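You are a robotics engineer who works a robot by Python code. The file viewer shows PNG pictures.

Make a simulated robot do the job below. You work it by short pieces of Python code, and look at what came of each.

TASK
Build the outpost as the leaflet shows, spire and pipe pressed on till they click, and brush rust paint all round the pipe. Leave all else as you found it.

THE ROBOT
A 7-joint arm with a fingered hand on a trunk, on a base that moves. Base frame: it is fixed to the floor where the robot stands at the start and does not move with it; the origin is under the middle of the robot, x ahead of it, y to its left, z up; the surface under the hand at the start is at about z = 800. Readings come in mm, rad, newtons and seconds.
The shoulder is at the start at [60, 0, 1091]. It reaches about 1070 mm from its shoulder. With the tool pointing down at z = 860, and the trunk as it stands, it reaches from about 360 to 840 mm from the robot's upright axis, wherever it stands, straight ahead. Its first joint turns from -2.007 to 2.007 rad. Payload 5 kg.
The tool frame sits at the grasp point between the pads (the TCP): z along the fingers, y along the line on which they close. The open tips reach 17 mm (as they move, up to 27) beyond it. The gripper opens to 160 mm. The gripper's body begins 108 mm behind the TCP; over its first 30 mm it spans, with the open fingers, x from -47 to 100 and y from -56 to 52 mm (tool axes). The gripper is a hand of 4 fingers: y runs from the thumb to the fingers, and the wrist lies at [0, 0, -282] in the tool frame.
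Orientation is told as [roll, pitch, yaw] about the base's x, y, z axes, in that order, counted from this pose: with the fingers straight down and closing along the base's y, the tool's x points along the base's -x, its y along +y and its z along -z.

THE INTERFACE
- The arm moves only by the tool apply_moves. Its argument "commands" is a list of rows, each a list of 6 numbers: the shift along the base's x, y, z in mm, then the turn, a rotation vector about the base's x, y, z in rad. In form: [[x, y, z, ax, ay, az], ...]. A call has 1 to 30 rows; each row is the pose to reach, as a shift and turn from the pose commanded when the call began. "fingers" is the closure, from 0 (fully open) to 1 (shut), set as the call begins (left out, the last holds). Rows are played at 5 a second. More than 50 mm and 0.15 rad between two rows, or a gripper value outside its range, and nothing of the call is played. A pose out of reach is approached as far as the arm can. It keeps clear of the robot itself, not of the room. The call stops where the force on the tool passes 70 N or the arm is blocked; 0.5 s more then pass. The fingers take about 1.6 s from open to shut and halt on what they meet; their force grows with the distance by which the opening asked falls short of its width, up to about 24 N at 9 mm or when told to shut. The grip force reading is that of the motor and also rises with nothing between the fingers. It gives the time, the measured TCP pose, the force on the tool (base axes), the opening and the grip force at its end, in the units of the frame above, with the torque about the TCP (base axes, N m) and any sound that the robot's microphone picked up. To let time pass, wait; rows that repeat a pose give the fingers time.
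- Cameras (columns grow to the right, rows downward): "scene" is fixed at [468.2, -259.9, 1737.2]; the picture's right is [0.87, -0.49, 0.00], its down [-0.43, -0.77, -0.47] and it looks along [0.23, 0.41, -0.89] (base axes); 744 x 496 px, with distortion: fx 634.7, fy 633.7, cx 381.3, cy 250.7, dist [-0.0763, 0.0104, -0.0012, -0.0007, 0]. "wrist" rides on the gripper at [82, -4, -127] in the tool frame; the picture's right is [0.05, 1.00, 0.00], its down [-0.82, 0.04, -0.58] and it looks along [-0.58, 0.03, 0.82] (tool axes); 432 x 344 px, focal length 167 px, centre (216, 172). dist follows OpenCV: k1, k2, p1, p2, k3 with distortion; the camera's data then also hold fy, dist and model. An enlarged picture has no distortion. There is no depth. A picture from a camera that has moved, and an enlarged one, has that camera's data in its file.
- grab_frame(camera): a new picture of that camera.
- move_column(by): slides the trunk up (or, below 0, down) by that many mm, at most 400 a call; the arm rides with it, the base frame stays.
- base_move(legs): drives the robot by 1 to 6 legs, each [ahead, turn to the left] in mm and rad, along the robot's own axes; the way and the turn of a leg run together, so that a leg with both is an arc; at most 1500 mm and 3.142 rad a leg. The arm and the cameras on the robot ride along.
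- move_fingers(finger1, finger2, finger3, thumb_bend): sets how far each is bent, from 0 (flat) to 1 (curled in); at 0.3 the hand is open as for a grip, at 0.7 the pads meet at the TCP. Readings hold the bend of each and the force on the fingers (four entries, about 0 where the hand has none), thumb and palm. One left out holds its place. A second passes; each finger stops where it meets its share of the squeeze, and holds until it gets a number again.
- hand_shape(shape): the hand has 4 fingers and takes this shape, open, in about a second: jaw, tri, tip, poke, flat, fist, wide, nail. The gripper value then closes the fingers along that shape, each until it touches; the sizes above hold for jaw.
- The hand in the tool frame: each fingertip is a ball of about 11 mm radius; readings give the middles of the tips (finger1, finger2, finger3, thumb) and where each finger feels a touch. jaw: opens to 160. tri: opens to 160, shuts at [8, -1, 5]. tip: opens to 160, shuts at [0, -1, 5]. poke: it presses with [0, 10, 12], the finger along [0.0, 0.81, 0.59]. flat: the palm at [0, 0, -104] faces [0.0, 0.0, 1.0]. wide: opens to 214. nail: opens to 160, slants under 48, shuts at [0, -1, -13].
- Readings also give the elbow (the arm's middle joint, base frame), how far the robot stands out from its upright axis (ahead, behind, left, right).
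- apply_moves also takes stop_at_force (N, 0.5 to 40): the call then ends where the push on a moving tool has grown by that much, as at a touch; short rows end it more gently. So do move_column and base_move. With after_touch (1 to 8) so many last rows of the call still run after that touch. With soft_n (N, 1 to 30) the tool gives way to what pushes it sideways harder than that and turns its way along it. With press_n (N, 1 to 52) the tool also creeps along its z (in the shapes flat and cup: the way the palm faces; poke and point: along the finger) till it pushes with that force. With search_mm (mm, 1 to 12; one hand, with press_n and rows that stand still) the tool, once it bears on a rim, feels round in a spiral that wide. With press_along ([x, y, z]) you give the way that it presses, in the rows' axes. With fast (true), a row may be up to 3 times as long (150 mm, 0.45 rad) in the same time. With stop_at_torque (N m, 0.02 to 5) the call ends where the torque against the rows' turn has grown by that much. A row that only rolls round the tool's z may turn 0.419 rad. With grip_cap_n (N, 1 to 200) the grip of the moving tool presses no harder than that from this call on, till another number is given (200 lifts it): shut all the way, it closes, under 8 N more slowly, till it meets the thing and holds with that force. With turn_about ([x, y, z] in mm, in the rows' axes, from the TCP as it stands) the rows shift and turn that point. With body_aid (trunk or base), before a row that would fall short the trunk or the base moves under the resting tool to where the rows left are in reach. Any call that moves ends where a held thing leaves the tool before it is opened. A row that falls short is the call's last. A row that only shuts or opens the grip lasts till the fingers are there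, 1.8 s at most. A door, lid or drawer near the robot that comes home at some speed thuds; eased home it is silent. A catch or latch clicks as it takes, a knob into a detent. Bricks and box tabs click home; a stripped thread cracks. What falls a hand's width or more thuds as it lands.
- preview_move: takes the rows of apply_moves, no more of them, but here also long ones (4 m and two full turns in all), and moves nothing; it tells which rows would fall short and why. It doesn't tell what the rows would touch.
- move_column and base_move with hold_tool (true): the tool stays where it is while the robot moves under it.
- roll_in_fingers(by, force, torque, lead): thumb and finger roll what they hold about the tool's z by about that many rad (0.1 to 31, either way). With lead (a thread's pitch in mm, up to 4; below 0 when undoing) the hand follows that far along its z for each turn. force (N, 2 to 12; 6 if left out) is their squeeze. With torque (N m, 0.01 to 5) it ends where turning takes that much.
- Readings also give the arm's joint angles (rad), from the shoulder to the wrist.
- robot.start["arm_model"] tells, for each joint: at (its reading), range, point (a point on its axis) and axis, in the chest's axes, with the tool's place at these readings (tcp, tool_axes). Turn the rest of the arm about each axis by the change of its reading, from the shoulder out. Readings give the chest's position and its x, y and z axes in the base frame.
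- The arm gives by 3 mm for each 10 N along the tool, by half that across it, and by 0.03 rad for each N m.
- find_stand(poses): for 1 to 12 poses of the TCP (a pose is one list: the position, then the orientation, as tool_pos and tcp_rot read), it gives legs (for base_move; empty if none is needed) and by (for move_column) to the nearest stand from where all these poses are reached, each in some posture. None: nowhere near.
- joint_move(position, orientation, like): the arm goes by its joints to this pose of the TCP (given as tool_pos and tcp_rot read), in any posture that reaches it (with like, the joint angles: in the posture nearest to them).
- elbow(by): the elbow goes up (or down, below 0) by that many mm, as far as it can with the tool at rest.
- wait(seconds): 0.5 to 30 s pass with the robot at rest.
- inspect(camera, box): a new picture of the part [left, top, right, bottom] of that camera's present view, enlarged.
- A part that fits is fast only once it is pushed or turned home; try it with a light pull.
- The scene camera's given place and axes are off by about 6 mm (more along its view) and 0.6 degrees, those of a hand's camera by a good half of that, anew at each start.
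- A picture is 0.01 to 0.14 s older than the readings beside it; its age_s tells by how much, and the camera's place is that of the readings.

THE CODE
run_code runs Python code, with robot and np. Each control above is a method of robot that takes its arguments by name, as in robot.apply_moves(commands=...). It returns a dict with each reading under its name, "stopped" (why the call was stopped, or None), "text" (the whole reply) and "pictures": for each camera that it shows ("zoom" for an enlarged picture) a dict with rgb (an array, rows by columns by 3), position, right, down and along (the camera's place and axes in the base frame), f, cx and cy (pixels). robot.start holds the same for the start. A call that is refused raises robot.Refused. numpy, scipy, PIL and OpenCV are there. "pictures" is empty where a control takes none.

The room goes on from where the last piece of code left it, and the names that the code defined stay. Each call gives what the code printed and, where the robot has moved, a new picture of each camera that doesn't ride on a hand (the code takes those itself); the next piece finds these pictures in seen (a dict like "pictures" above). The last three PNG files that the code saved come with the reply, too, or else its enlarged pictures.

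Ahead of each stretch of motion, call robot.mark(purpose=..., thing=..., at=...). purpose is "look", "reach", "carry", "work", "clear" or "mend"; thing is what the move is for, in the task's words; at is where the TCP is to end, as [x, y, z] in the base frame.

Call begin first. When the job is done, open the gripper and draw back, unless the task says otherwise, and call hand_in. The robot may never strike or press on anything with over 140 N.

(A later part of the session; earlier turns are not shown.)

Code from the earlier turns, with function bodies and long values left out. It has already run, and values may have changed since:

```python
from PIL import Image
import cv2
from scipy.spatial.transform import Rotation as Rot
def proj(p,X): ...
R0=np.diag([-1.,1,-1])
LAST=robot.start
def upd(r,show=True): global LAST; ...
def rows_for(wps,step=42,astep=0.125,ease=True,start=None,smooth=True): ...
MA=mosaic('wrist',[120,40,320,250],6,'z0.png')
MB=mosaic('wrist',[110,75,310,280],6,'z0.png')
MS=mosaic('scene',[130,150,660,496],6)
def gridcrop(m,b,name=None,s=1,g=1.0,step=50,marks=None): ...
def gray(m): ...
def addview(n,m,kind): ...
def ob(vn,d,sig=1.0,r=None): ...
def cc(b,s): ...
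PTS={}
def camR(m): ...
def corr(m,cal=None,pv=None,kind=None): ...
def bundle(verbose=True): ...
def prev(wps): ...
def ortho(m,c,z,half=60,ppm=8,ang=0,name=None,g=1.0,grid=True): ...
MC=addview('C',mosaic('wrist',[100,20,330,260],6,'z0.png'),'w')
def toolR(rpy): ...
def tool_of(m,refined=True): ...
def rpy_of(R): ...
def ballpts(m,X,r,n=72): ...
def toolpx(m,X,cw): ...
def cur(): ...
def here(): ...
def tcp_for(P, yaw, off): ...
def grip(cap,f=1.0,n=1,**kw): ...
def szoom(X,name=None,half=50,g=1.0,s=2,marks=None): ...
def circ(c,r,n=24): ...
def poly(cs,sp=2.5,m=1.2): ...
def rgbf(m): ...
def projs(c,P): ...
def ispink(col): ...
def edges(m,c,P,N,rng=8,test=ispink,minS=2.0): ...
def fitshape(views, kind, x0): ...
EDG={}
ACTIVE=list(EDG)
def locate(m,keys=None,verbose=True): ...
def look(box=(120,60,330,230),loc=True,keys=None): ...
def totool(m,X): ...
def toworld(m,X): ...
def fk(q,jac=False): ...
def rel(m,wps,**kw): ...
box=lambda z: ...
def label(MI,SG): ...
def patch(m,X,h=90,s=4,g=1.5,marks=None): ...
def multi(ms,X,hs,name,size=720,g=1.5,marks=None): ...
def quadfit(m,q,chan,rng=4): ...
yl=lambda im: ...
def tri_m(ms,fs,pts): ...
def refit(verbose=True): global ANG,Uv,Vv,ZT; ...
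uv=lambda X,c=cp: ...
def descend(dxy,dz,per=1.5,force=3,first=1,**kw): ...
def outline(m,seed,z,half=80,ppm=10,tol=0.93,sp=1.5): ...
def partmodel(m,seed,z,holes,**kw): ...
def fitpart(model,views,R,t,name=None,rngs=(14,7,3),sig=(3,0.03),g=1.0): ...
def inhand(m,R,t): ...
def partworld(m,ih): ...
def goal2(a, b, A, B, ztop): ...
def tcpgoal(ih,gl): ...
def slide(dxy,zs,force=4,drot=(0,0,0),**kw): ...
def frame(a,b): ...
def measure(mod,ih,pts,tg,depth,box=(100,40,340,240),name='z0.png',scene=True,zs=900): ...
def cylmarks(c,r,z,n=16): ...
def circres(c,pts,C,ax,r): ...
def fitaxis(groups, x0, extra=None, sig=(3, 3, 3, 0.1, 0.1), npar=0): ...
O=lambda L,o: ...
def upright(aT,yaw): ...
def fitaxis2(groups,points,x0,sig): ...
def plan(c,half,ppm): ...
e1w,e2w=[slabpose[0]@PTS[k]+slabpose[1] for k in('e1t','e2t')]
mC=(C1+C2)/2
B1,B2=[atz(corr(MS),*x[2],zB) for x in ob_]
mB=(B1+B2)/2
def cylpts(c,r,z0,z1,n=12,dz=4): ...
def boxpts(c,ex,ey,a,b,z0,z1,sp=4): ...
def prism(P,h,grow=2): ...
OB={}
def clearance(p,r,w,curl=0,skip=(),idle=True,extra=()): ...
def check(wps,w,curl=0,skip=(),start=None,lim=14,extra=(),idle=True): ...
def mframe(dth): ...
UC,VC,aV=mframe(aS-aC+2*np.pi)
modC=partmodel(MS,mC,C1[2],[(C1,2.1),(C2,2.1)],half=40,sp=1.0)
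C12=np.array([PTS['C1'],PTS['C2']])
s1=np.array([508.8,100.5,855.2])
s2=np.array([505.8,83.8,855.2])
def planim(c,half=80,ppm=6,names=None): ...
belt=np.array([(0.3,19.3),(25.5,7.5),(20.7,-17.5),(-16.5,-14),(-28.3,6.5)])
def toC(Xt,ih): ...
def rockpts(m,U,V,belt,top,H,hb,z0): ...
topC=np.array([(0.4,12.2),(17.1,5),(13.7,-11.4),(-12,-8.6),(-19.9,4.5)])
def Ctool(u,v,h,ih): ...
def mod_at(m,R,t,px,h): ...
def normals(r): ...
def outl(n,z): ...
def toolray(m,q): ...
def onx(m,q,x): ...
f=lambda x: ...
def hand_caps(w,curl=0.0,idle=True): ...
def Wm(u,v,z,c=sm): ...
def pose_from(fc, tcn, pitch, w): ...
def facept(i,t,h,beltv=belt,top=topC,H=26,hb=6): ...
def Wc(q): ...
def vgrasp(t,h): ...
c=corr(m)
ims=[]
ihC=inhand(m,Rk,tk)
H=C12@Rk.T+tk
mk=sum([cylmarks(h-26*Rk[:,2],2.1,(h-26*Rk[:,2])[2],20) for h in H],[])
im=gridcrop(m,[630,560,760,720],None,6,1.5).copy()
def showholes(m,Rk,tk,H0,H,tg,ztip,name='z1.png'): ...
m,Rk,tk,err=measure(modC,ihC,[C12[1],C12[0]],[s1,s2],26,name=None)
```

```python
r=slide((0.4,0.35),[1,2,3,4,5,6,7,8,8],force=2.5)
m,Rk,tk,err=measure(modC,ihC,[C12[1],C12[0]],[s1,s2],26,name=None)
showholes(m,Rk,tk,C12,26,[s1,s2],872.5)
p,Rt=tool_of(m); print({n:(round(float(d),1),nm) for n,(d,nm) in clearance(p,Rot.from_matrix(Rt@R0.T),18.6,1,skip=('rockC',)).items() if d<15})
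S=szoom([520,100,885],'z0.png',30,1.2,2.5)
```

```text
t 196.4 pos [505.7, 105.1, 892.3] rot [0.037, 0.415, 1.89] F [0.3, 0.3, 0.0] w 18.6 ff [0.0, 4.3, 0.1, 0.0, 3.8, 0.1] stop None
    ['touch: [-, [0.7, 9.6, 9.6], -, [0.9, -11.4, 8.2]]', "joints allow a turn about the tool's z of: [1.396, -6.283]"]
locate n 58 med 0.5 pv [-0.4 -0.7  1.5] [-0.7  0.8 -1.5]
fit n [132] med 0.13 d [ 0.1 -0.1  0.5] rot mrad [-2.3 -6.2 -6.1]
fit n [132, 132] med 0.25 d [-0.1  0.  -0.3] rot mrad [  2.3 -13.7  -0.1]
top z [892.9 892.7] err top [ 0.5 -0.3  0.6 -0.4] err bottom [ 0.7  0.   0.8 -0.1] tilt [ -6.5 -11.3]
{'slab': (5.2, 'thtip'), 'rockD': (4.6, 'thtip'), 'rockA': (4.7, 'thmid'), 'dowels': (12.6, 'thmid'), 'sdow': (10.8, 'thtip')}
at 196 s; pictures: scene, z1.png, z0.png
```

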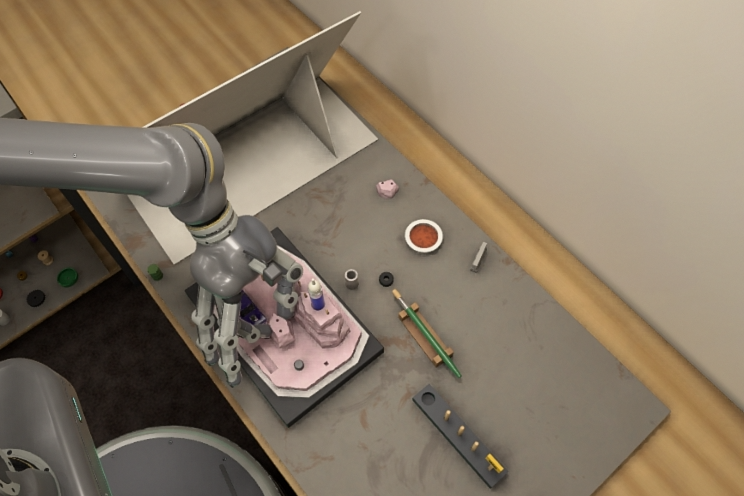

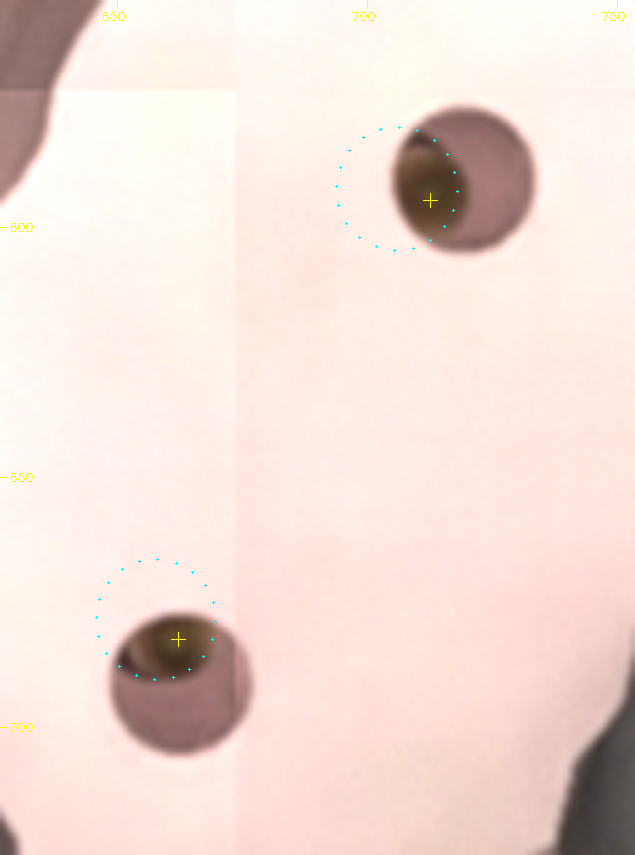

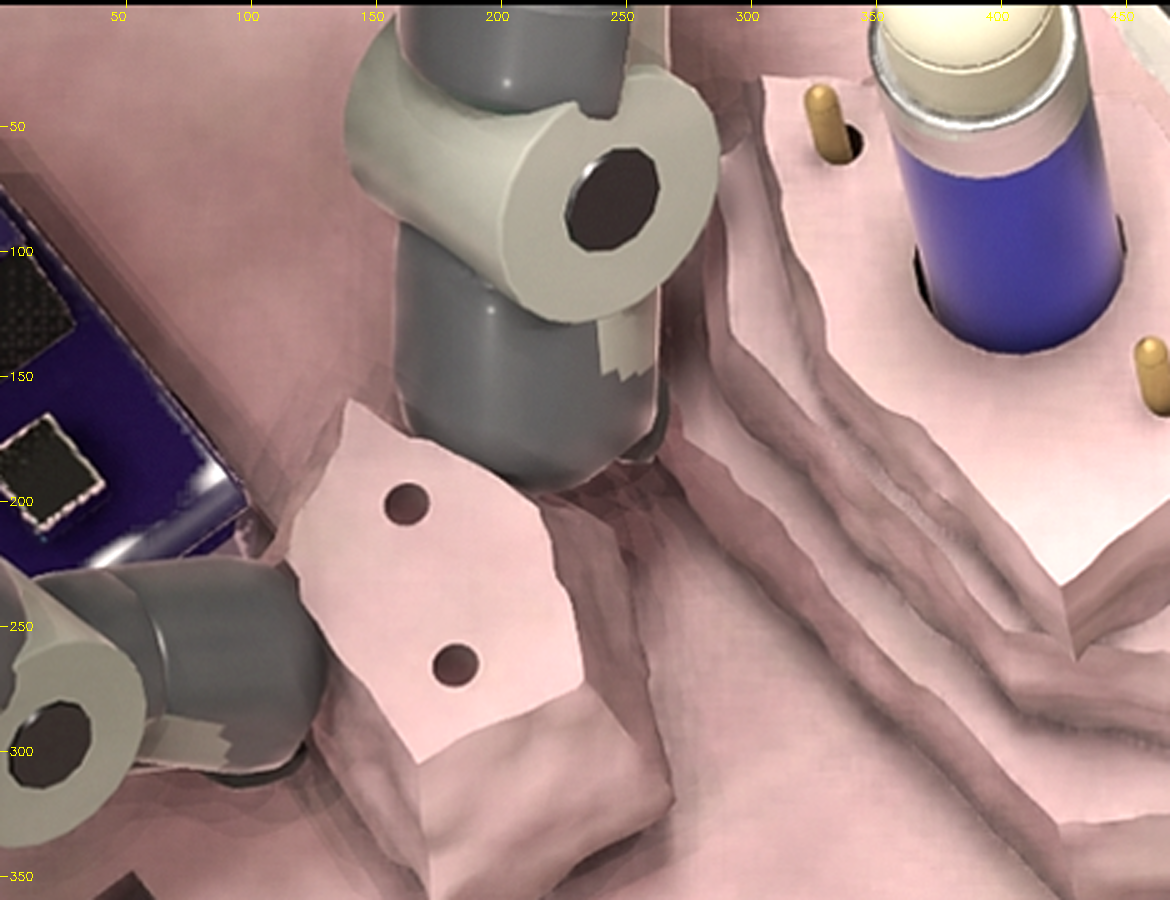

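```python
r=slide((-0.4,0),[1.3,2.5],force=2)
robot.mark(purpose='clear',thing='larger small rock',at=[503,103,890])
r=upd(robot.apply_moves(commands=[[-0.6,-0.2,0,0,0,0]]*3,fingers=1-25/160)); print(r['fingertips'])
m=look((100,40,340,240)); S=szoom([510,95,880],None,30)
Rk,tk=goal2(C12[1],C12[0],s1,s2,855.2+26)
Rk,tk=fitpart(modC,[m,S],Rk,tk,'z0.png',rngs=(10,5,3)); print(C12@Rk.T+tk,Rk[:2,2]*1000)
```

```text
t 197.2 pos [504.6, 104.3, 888.9] rot [0.037, 0.415, 1.89] F [0.8, 0.3, 0.5] w 18.6 ff [0.0, 4.1, 0.0, 0.0, 3.9, 0.0] stop None
    ['touch: [-, [0.7, 9.7, 9.1], -, [1.2, -12.7, 7.9]]', "joints allow a turn about the tool's z of: [1.396, -6.283]"]
t 198.7 pos [504.5, 104.3, 889.0] rot [0.037, 0.415, 1.89] F [0.1, 0.1, -0.1] w 25.2 ff [0.0, 0.0, 0.1, 0.0, 0.0, 0.1] stop None
    ['mean force: [0.13, 0.07, 0.29]', "joints allow a turn about the tool's z of: [1.396, -6.283]"]
[[31.3, 123.1, -13.3], [-0.2, 23.1, 5.9], [-29.8, 120.6, -9.8], [-0.1, -25.3, 4.0]]
locate n 56 med 0.54 pv [-1.1 -1.1  0.7] [-0.3  0.9 -2.9]
fit n [132, 132] med 0.25 d [-0.1 -0.4 -0.1] rot mrad [ -4.   -4.1 -14.2]
[[505.6  83.4 881.1]
 [508.8 100.2 881.1]] [-4.1  4.1]
at 199 s; pictures: scene, z0.png
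```

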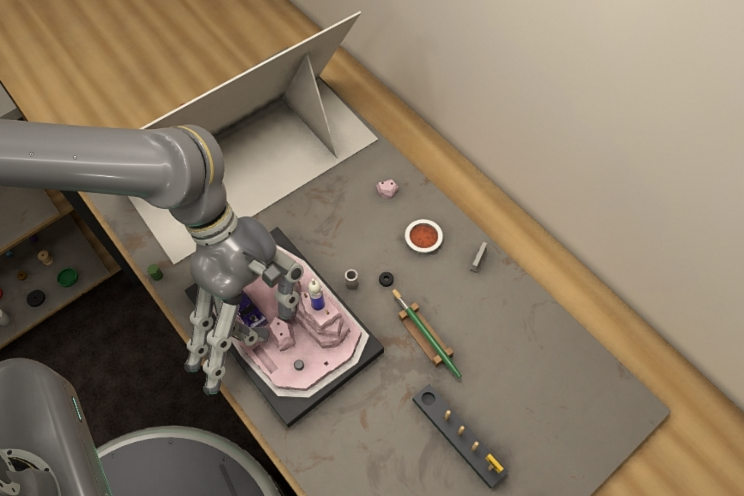

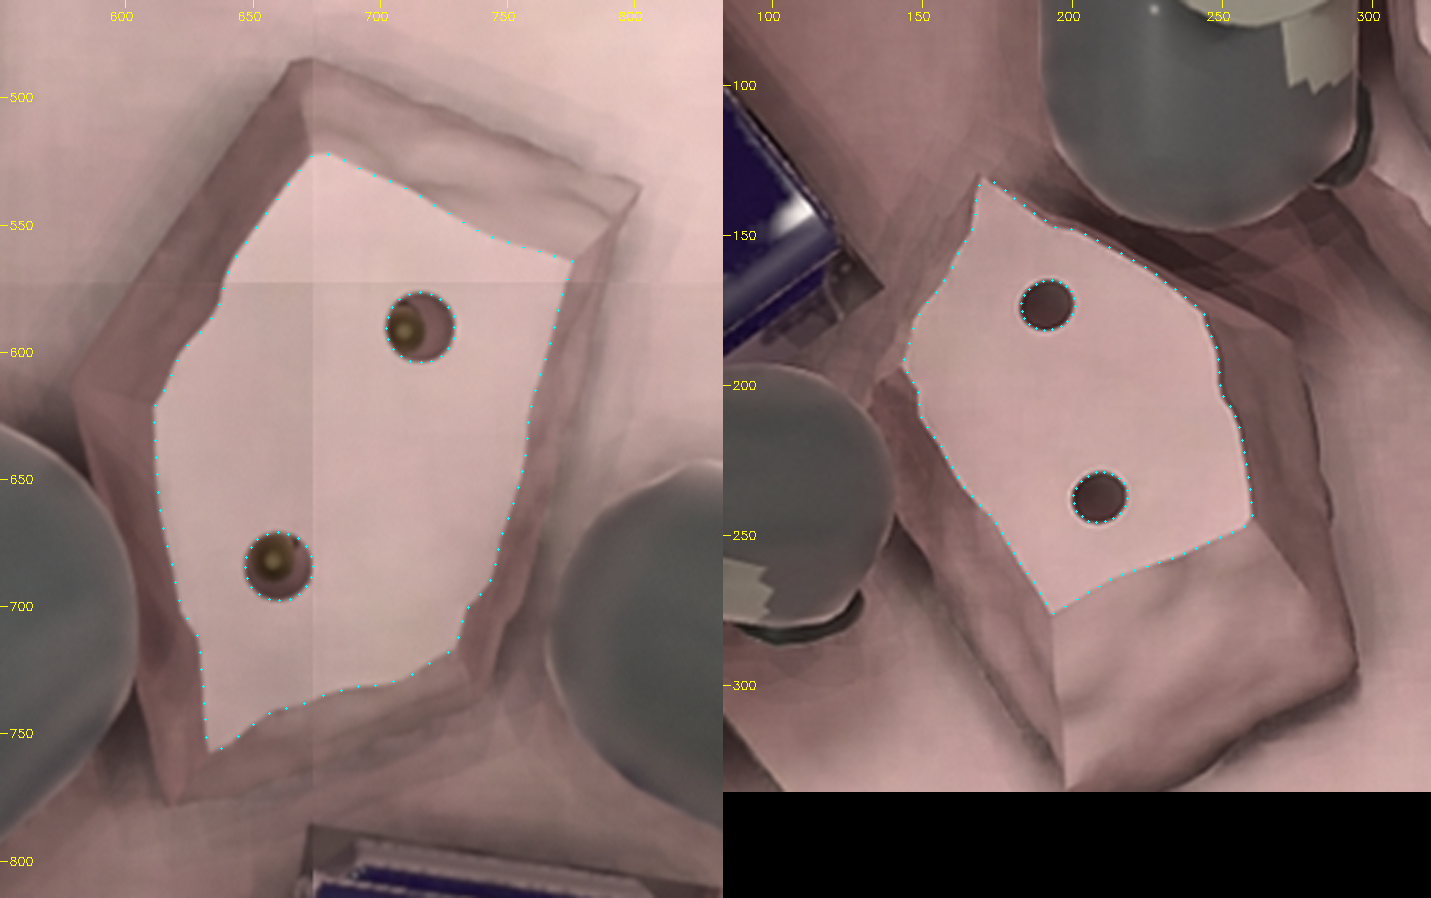

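```python
OB['rockC']=rockpts(Rk@mC+tk,Rk@UC*[1,1,0],Rk@VC*[1,1,0],belt,topC,26,10.5,855.2)
print(mB,[k for k in('B1','B2','UB','VB','e1w','e2w','modB') if k in globals()],B1,B2,e1w,e2w)
modB=partmodel(MS,mB,B1[2],[(B1,2.1),(B2,2.1)],half=30,sp=0.8)
thB=np.arctan2(*(e1w-e2w)[[1,0]])-np.arctan2(*(B2-B1)[[1,0]]); UB,VB,aB=mframe(thB); print(thB)
SB=szoom(mB,None,22)
fs=multi([SB,MA,MB,MC],mB-[0,0,10],[100,55,45,70],'z0.png',size=640,g=1.2,marks=list(modB[0][::3]))
T=np.array([[(X-mB)@UB,(X-mB)@VB] for X in modB[0]]); print(np.round(T[:-40:2],1).tolist())
ortho(SB,mB,B1[2],30,14,aB,'z1.png');
```

```text
[781.7 262.9 833.2] ['B1', 'B2', 'e1w', 'e2w'] [775.1 267.1 833.2] [788.3 258.6 833.2] [562.8 141.5 889.1] [553.3 154.  889.3]
-0.35091100280667
[[13.1, 6.1], [11.6, 6.7], [10.1, 7.3], [8.7, 8.2], [7.1, 8.6], [5.6, 9.1], [4.2, 9.9], [2.5, 10.0], [1.3, 8.8], [0.3, 7.6], [-0.7, 6.3], [-1.9, 5.2], [-3.3, 4.2], [-4.1, 2.7], [-5.0, 1.4], [-6.0, 0.1], [-6.5, -1.4], [-5.3, -2.2], [-4.9, -3.9], [-5.7, -5.2], [-7.3, -5.6], [-8.6, -4.9], [-9.7, -3.3], [-11.2, -4.4], [-12.5, -5.5], [-13.3, -7.0], [-11.9, -8.1], [-10.7, -9.2], [-9.4, -10.2], [-8.1, -11.2], [-6.8, -12.1], [-5.7, -13.3], [-4.6, -14.5], [-3.0, -15.1], [-1.0, -14.8], [0.8, -14.1], [2.9, -13.7], [4.7, -13.2], [5.8, -12.0], [7.4, -11.0], [9.2, -11.2], [11.1, -11.2], [12.3, -10.1], [12.1, -8.1], [12.7, -6.6], [13.1, -4.9], [12.8, -3.0], [12.5, -1.1], [12.8, 0.5], [13.4, 2.1], [14.0, 3.6], [14.0, 5.4]]
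at 199 s; pictures: z0.png, z1.png
```

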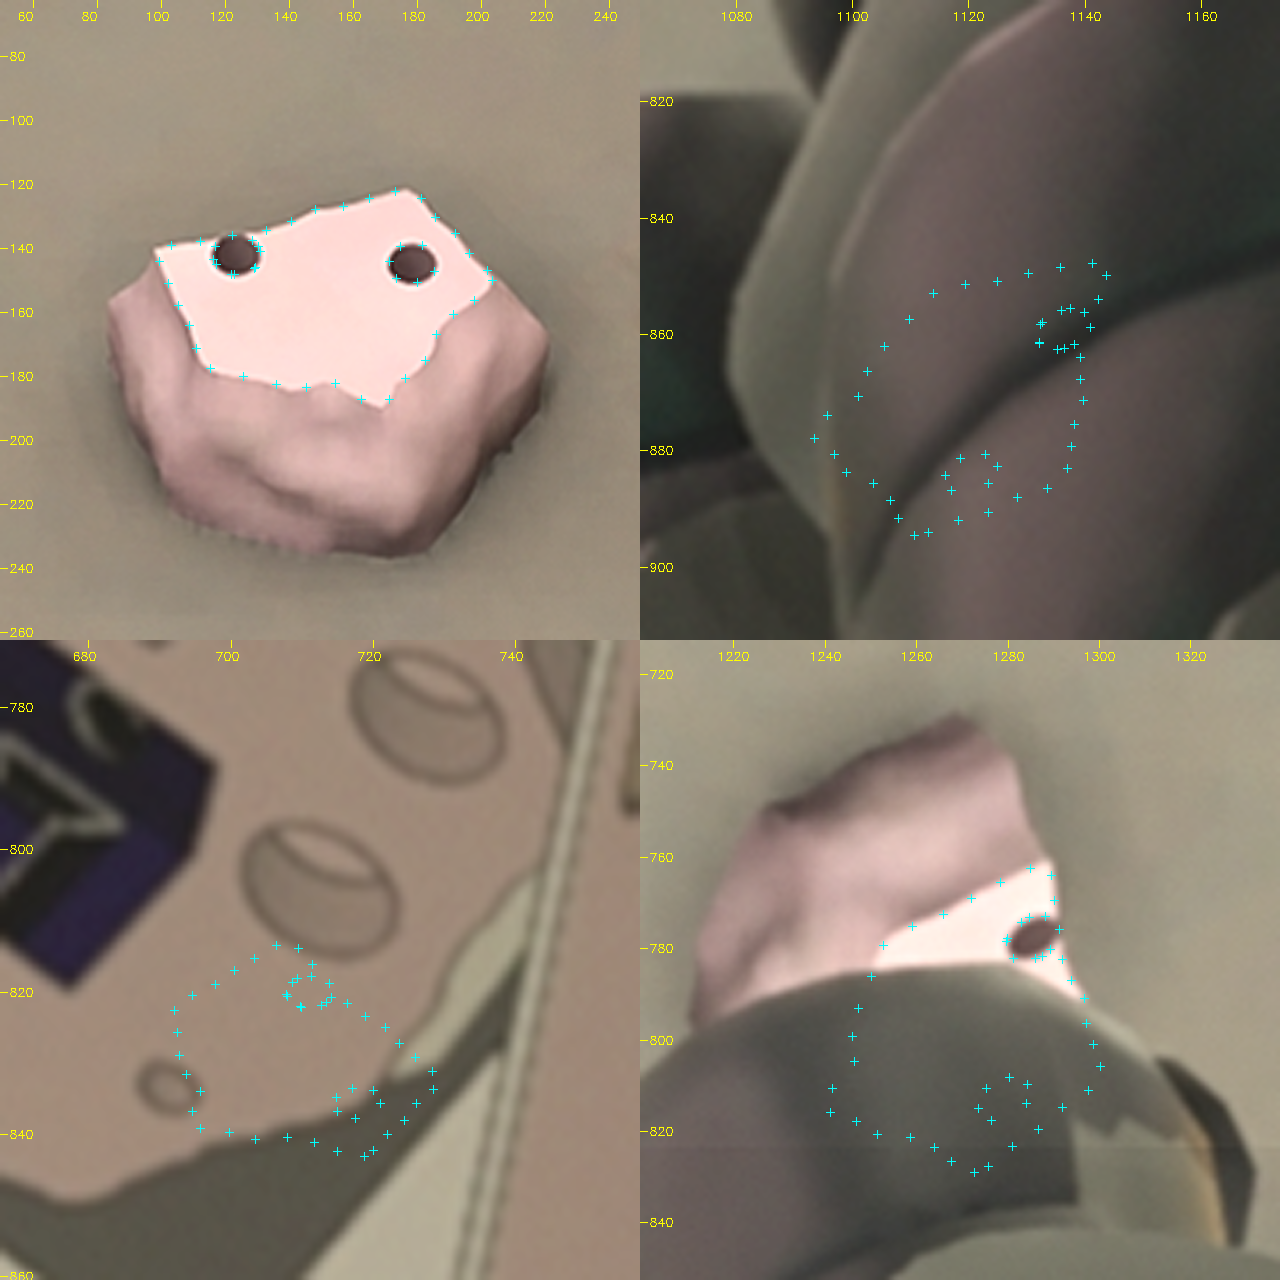

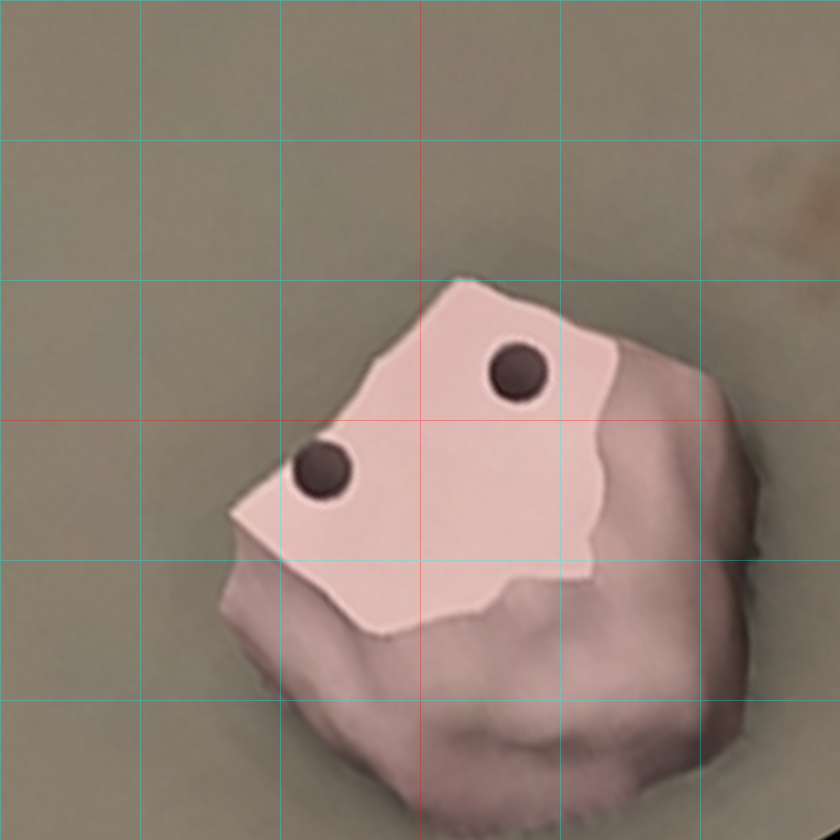

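```python
print(LAST['joint angles'],LAST['elbow']); am=robot.start['arm_model']; print(am)
ortho(SB,mB,813.3,30,14,aB,'z1.png',g=1.2)
print({n:(P[:,0].min().round(),P[:,0].max().round(),P[:,1].min().round(),P[:,1].max().round(),P[:,2].max().round()) for n,P in OB.items() if n in('panel','gussets','wall')})
me=(e1w+e2w)/2; im,px=planim(me,70,6)
topB=np.array([(-13.4,-6.7),(3,10.2),(14.1,5.4),(12.3,-11.2),(-3,-15.2)]); cB=np.array([2,-3.5]); botB=cB+(topB-cB)*1.45
cv2.polylines(im,[np.array([px(*q) for q in botB])],True,(0,0,0),1); cv2.polylines(im,[np.array([px(*q) for q in topB])],True,(255,0,255),1); Image.fromarray(im).save('z0.png')
p0,r0=cur()
for yp in (-4.74,-1.6):
    print(yp,prev([(p0+[-5,0,45],r0),((520,210,945),(0,0.1,-4.39+(yp+4.39)*0.3)),((650,250,940),(0,0,-4.39+(yp+4.39)*0.65)),((781,263,900),(0,0,yp)),((781,263,815),(0,0,yp)),((781,263,900),(0,0,yp)),((556,150,920),(0,0,yp-0.35)),((556,150,880),(0,0,yp-0.35))])[:400])
```

```text
[-1.695, 1.306, -1.595, 2.222, 0.625, 1.37, 2.018] [119.7, 373.5, 1193.2]
{'at': [0.93881, 0.29723, 0.22777, 1.86087, -0.39724, 1.16396, -2.56598], 'range': [[-1.95477, 1.95477], [-0.31416, 2.70526], [-2.56563, 2.56563], [0.03491, 2.56563], [-2.86234, 2.86234], [-2.86234, 2.86234], [-3.00197, 3.00197]], 'point': [[60.0, 0.1, -99.9], [60.0, 0.1, 0.1], [80.0, -27.4, 111.0], [155.9, -115.8, 358.7], [252.8, -197.7, 322.9], [427.2, -338.0, 176.8], [427.2, -338.0, 106.8]], 'axis': [[0.0, -0.0001, -1.0], [0.8068, 0.5908, 0.0], [0.173, -0.2363, 0.9562], [0.6585, 0.7497, 0.0661], [0.6524, -0.5248, -0.5468], [0.7264, 0.4712, -0.5002], [0.0, -0.0002, -1.0]], 'slides': [False, False, False, False, False, False, False], 'tcp': [427.2, -338.1, -105.0], 'tool_axes': [[-1.0, 0.0001, 0.0], [0.0001, 1.0, -0.0002], [0.0, -0.0002, -1.0]]}
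{'panel': (np.float64(372.0), np.float64(819.0), np.float64(374.0), np.float64(551.0), np.float64(1050.0)), 'gussets': (np.float64(480.0), np.float64(737.0), np.float64(327.0), np.float64(446.0), np.float64(992.0)), 'wall': (np.float64(853.0), np.float64(1074.0), np.float64(-500.0), np.float64(685.0), np.float64(1293.0))}
-4.74 every row is in reach
-1.6 every row is in reach
at 199 s; pictures: scene, z1.png, z0.png
```

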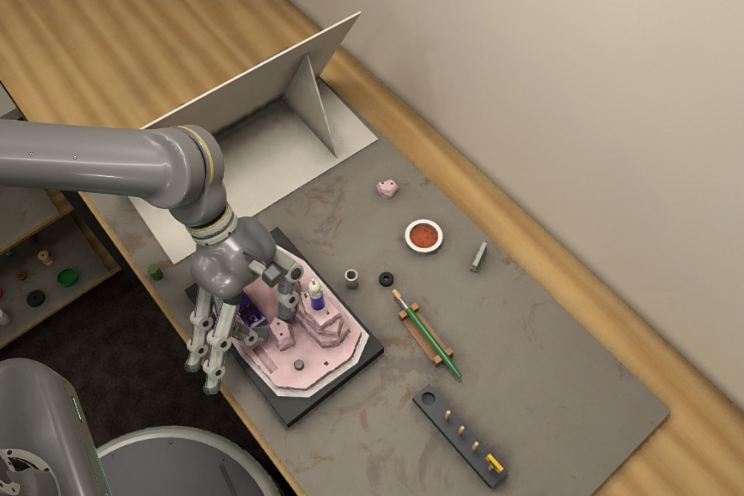

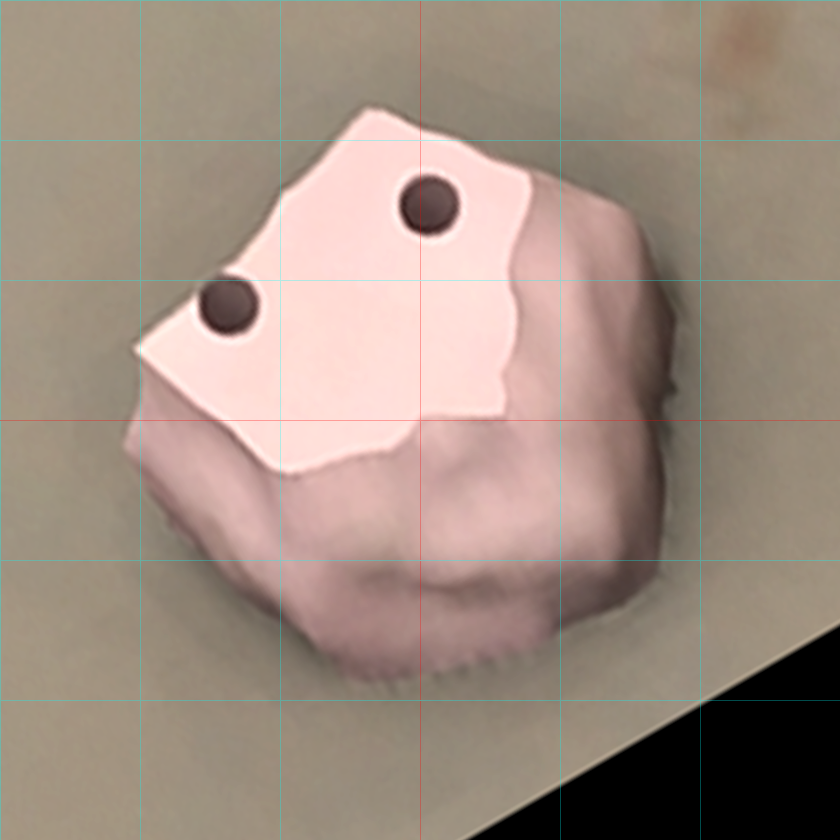

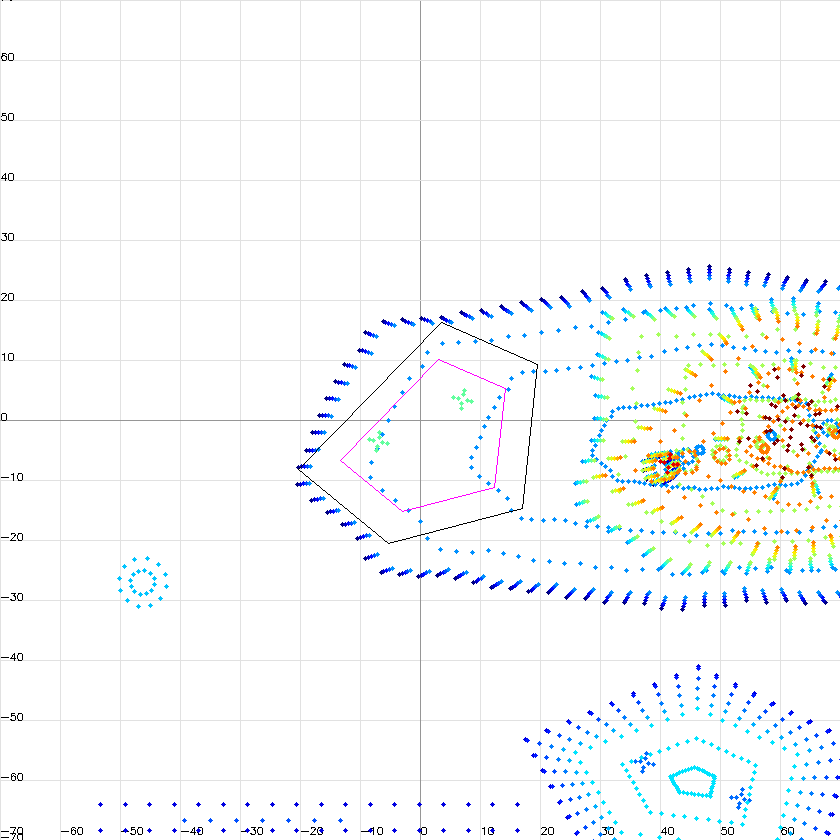

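```python
botB=np.array([(-18.3,-7.3),(3.6,14.5),(18.3,7.3),(16.5,-12.8),(-4.2,-18.9)])
OB['rockB']=rockpts(mB,UB,VB,botB,topB,20,6,813.3)
def bgrasp(tq=0.5,h=12.5):
    pf,nf=facept(3,tq,h,botB,topB,20,5); best=None
    for t in np.arange(0.1,0.9,0.01):
        pt,nt=facept(0,t,h,botB,topB,20,5); L=(pt-pf)/np.linalg.norm(pt-pf); ang=np.degrees(max(np.arccos(L@nt),np.arccos(-L@nf)))
        if best is None or ang<best[0]: best=(ang,t,pt,nt)
    ang,t,pt,nt=best; print('ang',ang,'t',t,pf,pt,nf,nt); ct=pt+nt*10.5; cf=pf+nf*9.5; return cf,ct,np.linalg.norm(ct-cf)-21.3
cfB,ctB,wB=bgrasp(0.48,14)
WB=lambda q:np.r_[(mB+UB*q[0]+VB*q[1])[:2],813.3+q[2]]
gB,rpB=pose_from(WB(cfB),WB(ctB),0,wB); rpB=(rpB[0],0,rpB[2]-2*np.pi if rpB[2]>0 else rpB[2]); print(cfB,ctB,wB,gB,rpB)
pq,rq=pose_from(Wm(cfB[0],cfB[1],875.3+cfB[2],me),Wm(ctB[0],ctB[1],875.3+ctB[2],me),0,wB); print(pq,rq)
for w_,cu in((wB,1),(wB+12,0)): print({n:(round(float(d),1),nm) for n,(d,nm) in clearance(pq,rq,w_,cu).items() if d<18})
p0,r0=cur()
wps=[(p0+[-5,-1,18],r0),(p0+[-8,15,50],(0.04,0.36,-4.37)),((530,205,948),(0.04,0.15,-4.15)),((660,252,930),(0.04,0,-3.85)),(gB+[0,0,42],rpB),(gB+[0,0,30],rpB)]
check(wps,25,0,lim=25); print(prev(wps+[(gB,rpB)]),len(rows_for(wps,34,0.12)))
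```

```text
ang 18.705608327300094 t 0.5699999999999997 [  5.6 -14.2  14. ] [-4.8  3.8 14. ] [ 0.3 -0.9  0.2] [-0.7  0.7  0.2]
[  8.1 -23.1  15.8] [-12.1  11.1  15.9] 18.417481722403867 [774.8 260.3 834.3] (np.float64(0.047526029444593186), 0, np.float64(-3.642268571013303))
[550.6 147.7 896.3] (np.float64(0.04752602944458734), 0, np.float64(2.290005733359868))
{'tower': (12.7, 'body'), 'slab': (1.3, 'thnail'), 'rockD': (10.6, 'f2tip'), 'rockA': (14.1, 'f2tip'), 'edow': (1.7, 'thtip')}
{'tower': (12.7, 'body'), 'slab': (5.2, 'thnail'), 'rockD': (10.7, 'f2tip'), 'rockA': (15.2, 'f2tip'), 'edow': (7.6, 'thtip')}
clear: {'rockD': (5.0, 'thtip', [502, 104, 897]), 'rockA': (5.6, 'thmid', [502, 104, 897]), 'rockC': (5.9, 'thtip', [502, 104, 897]), 'slab': (7.3, 'thtip', [502, 104, 897]), 'dowels': (13.1, 'thmid', [502, 104, 897]), 'sdow': (14.9, 'thtip', [502, 104, 897]), 'rockB': (16.9, 'thnail', [775, 260, 864]), 'base': (21.7, 'thnail', [502, 104, 897]), 'edow': (24.2, 'thmid', [502, 104, 897])}
every row is in reach 14
at 199 s; pictures: scene
```

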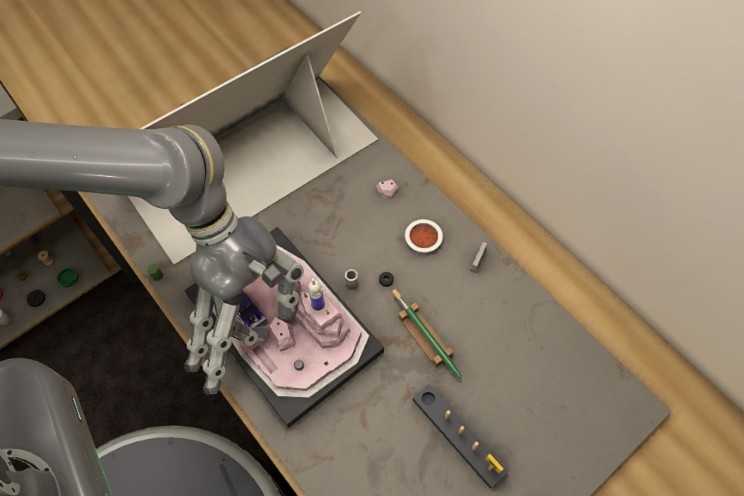

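```python
robot.mark(purpose='reach',thing='smaller small rock',at=[float(x) for x in gB])
rows=[[-1.5,-0.3,5,0,0,0]]+rows_for(wps,32,0.12); rows.append(rows[-1])
r=upd(robot.apply_moves(commands=rows)); print(r['elbow'])
MN2=look((100,40,340,260),loc=False)
Rw,tw=fitpart(modB,[MN2],np.eye(3),np.zeros(3),'z0.png',rngs=(14,7,3),sig=(2,0.004)); print(Rw@mB+tw-mB)
gridcrop(MN2,[300,300,1150,900],'z1.png',1.4,1.3);
```

```text
t 202.5 pos [773.9, 260.3, 863.7] rot [0.047, -0.002, 2.637] F [0.1, -0.2, -0.1] w 25.7 ff [0.0, 0.0, 0.0, 0.0, 0.0, 0.1] stop None
    ["joints allow a turn about the tool's z of: [2.094, -5.236]"]
[391.1, 263.1, 1207.7]
fit n [121] med 0.16 d [ 1.1 -0.  -0.8] rot mrad [-0.5 -0.8 -2.4]
[ 1.1 -0.  -0.8]
at 202 s; pictures: scene, z0.png, z1.png
```

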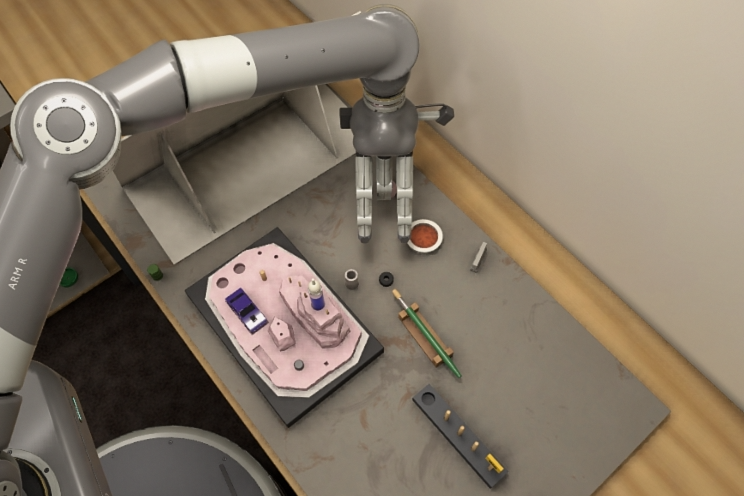

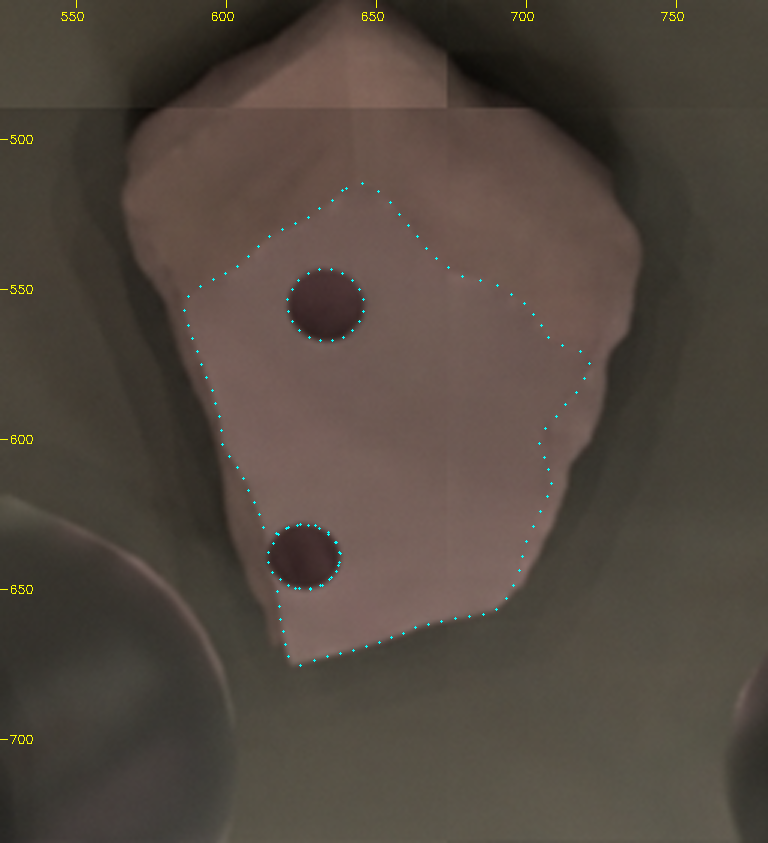

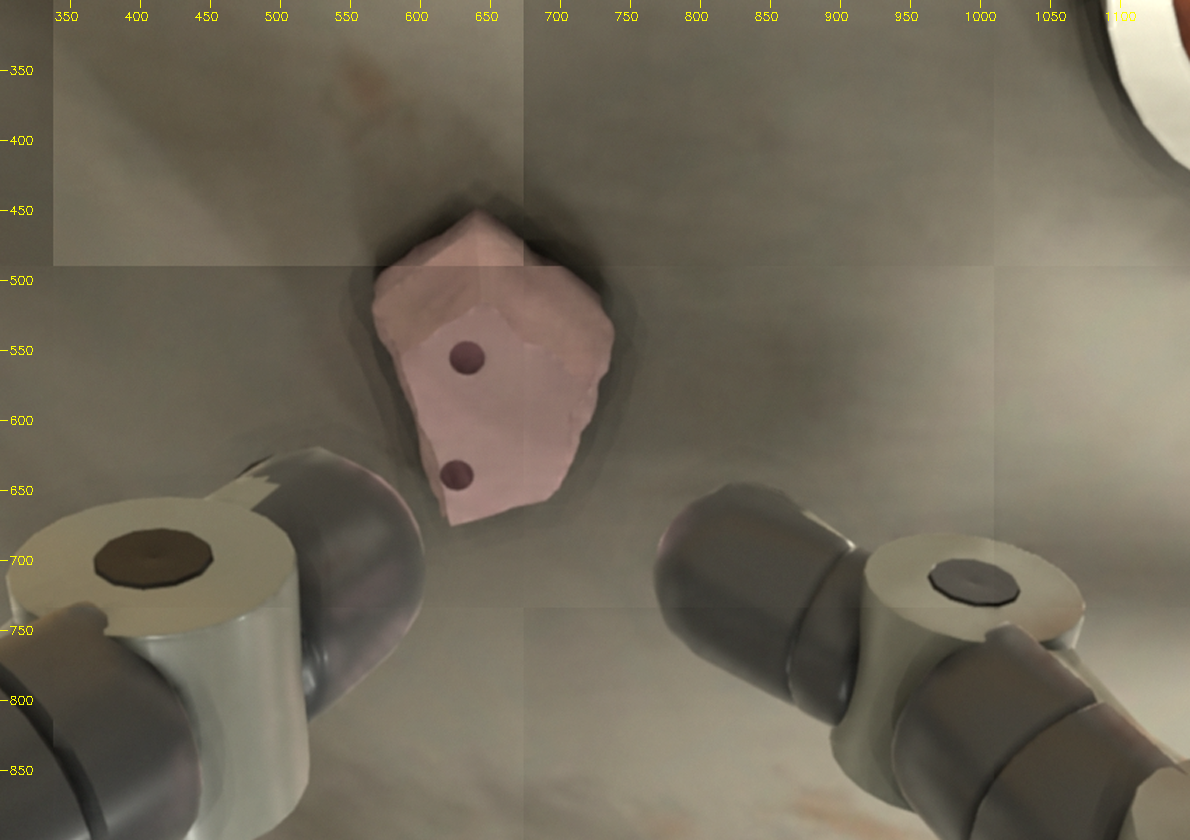

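```python
dB=Rw@mB+tw-mB
gB,rpB=pose_from(WB(cfB)+dB+[0,0,0.8],WB(ctB)+dB+[0,0,0.8],0.15,wB)
print({n:(round(float(d),1),nm) for n,(d,nm) in clearance(gB-dB,rpB,wB,1.65,skip=('rockB',)).items() if d<18})
pq,rq=pose_from(Wm(cfB[0],cfB[1],875.3+cfB[2]+.8,me),Wm(ctB[0],ctB[1],875.3+ctB[2]+.8,me),0.15,wB)
print({n:(round(float(d),1),nm) for n,(d,nm) in clearance(pq,rq,wB,1.65,skip=('rockB',)).items() if d<18})
r=rel(MN2,[(gB+[0,0,22],rpB),(gB,rpB)],step=7,astep=0.08,hold=1,fingers=1-40/160)
MR=look((100,40,340,260),loc=False)
Rw,tw=fitpart(modB,[MR],Rw,tw,None,rngs=(14,7,3),sig=(3,0.005)); ihw=inhand(MR,Rw,tw)
Btool=lambda q,ih:ih[0]@WB(q)+ih[1]
print('finger goal in tool',Btool(cfB,ihw),'thumb goal',Btool(ctB,ihw),r['fingertips'])
gridcrop(MR,[300,400,1150,1000],'z1.png',1.3,1.5);
```

```text
{'dish': (1.2, 'idle30')}
{'slab': (2.6, 'thnail'), 'rockD': (10.6, 'f2tip'), 'rockA': (14.1, 'f2tip'), 'edow': (1.8, 'thtip'), 'rockC': (12.9, 'idle30')}
t 204.3 pos [776.3, 263.5, 835.6] rot [0.045, 0.147, 2.642] F [0.5, 0.2, -0.1] w 39.9 ff [0.0, 0.0, 0.0, 0.0, 0.0, 0.0] stop None
    ["joints allow a turn about the tool's z of: [1.745, -5.411]"]
   cmd [  2.4   2.9 -29.4] [ -71.5 -131.6    5.4] dq mrad [-124.   51.  -68.  128.  126. -218.   75.]
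fit n [42] med 0.27 d [-0.1  0.3  1. ] rot mrad [-0.1 -0.4  0.4]
finger goal in tool [-0.1 19.8  6.8] thumb goal [  0.1 -19.9   4.9] [[29.9, 123.8, -15.3], [-0.2, 31.8, 6.1], [-30.6, 124.9, -14.7], [-0.4, -32.0, 4.2]]
at 204 s; pictures: scene, z1.png
```

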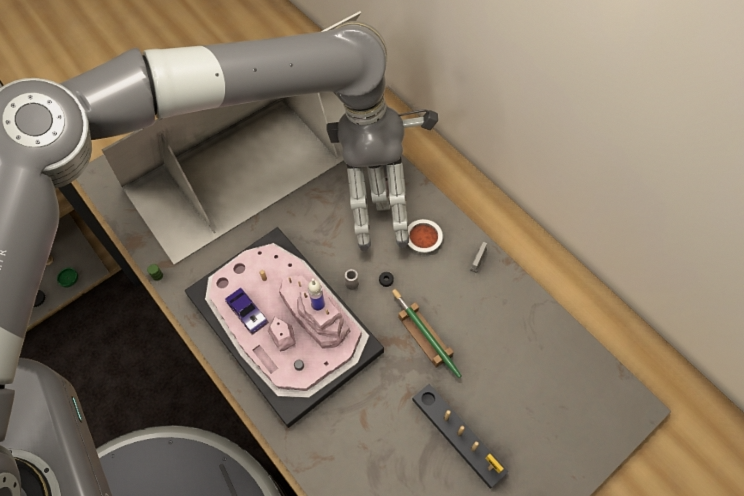

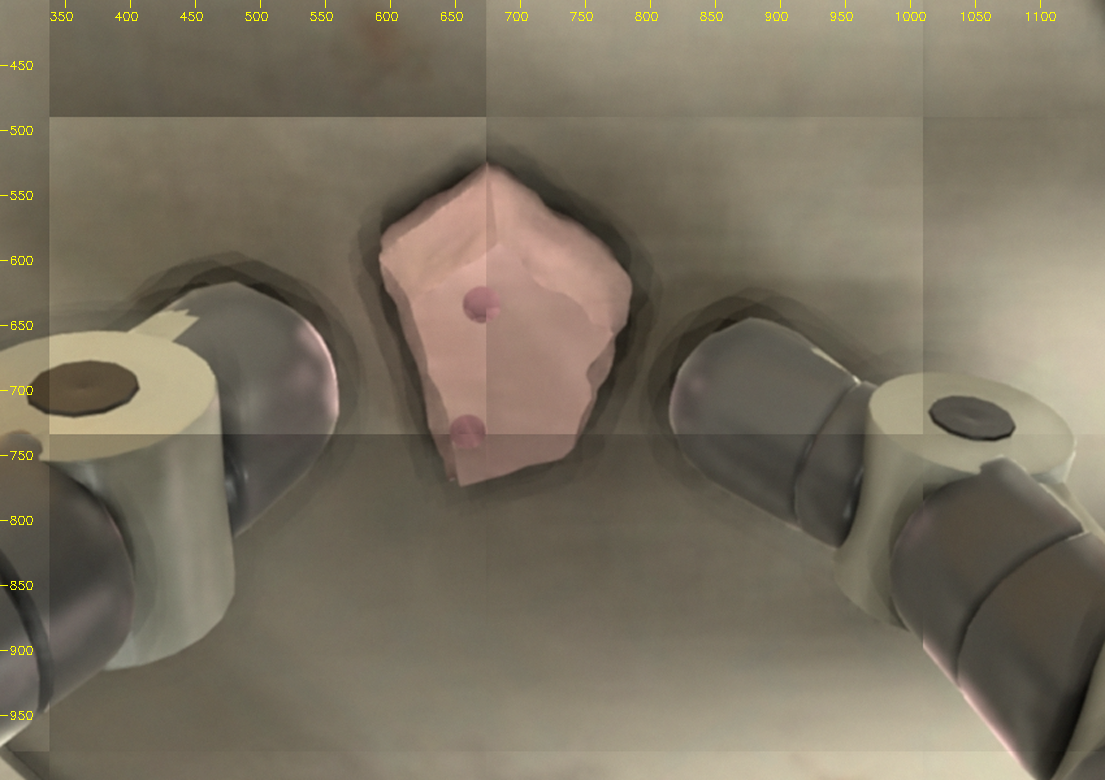

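```python
r=grip(6,1.0,2); normals(r)
MR3=look((100,40,340,260),loc=False)
Rw3,tw3=fitpart(modB,[MR3],Rw,tw,'z0.png',rngs=(14,7,3),sig=(3,0.03)); ihB=inhand(MR3,Rw3,tw3)
gridcrop(MR3,[300,400,1150,1000],'z1.png',1.3,1.5);
```

```text
t 206.2 pos [776.3, 263.6, 835.5] rot [0.045, 0.147, 2.642] F [0.3, 0.3, -0.6] w 15.8 ff [0.0, 3.9, 0.0, 0.1, 3.8, 0.1] stop None
    ['mean force: [0.03, 0.09, 0.23]', 'touch: [-, [2.0, 8.8, 9.7], -, [2.4, -11.4, 8.9]]', "joints allow a turn about the tool's z of: [1.745, -5.411]"]
   grip 4.8 [[30.1, 112.2, -4.8], [-0.1, 16.9, 5.8], [-29.9, 111.4, -5.2], [-0.6, -21.9, 4.8]] [0.12, 0.67, 0.13, 0.65]
  tip 1 len 9.2 side 15 down 25
  tip 3 len 11.7 side 16 down 21
fit n [43] med 0.20 d [1.8 1.4 0.7] rot mrad [-7.6 -5.8  5.1]
at 206 s; pictures: scene, z0.png, z1.png
```

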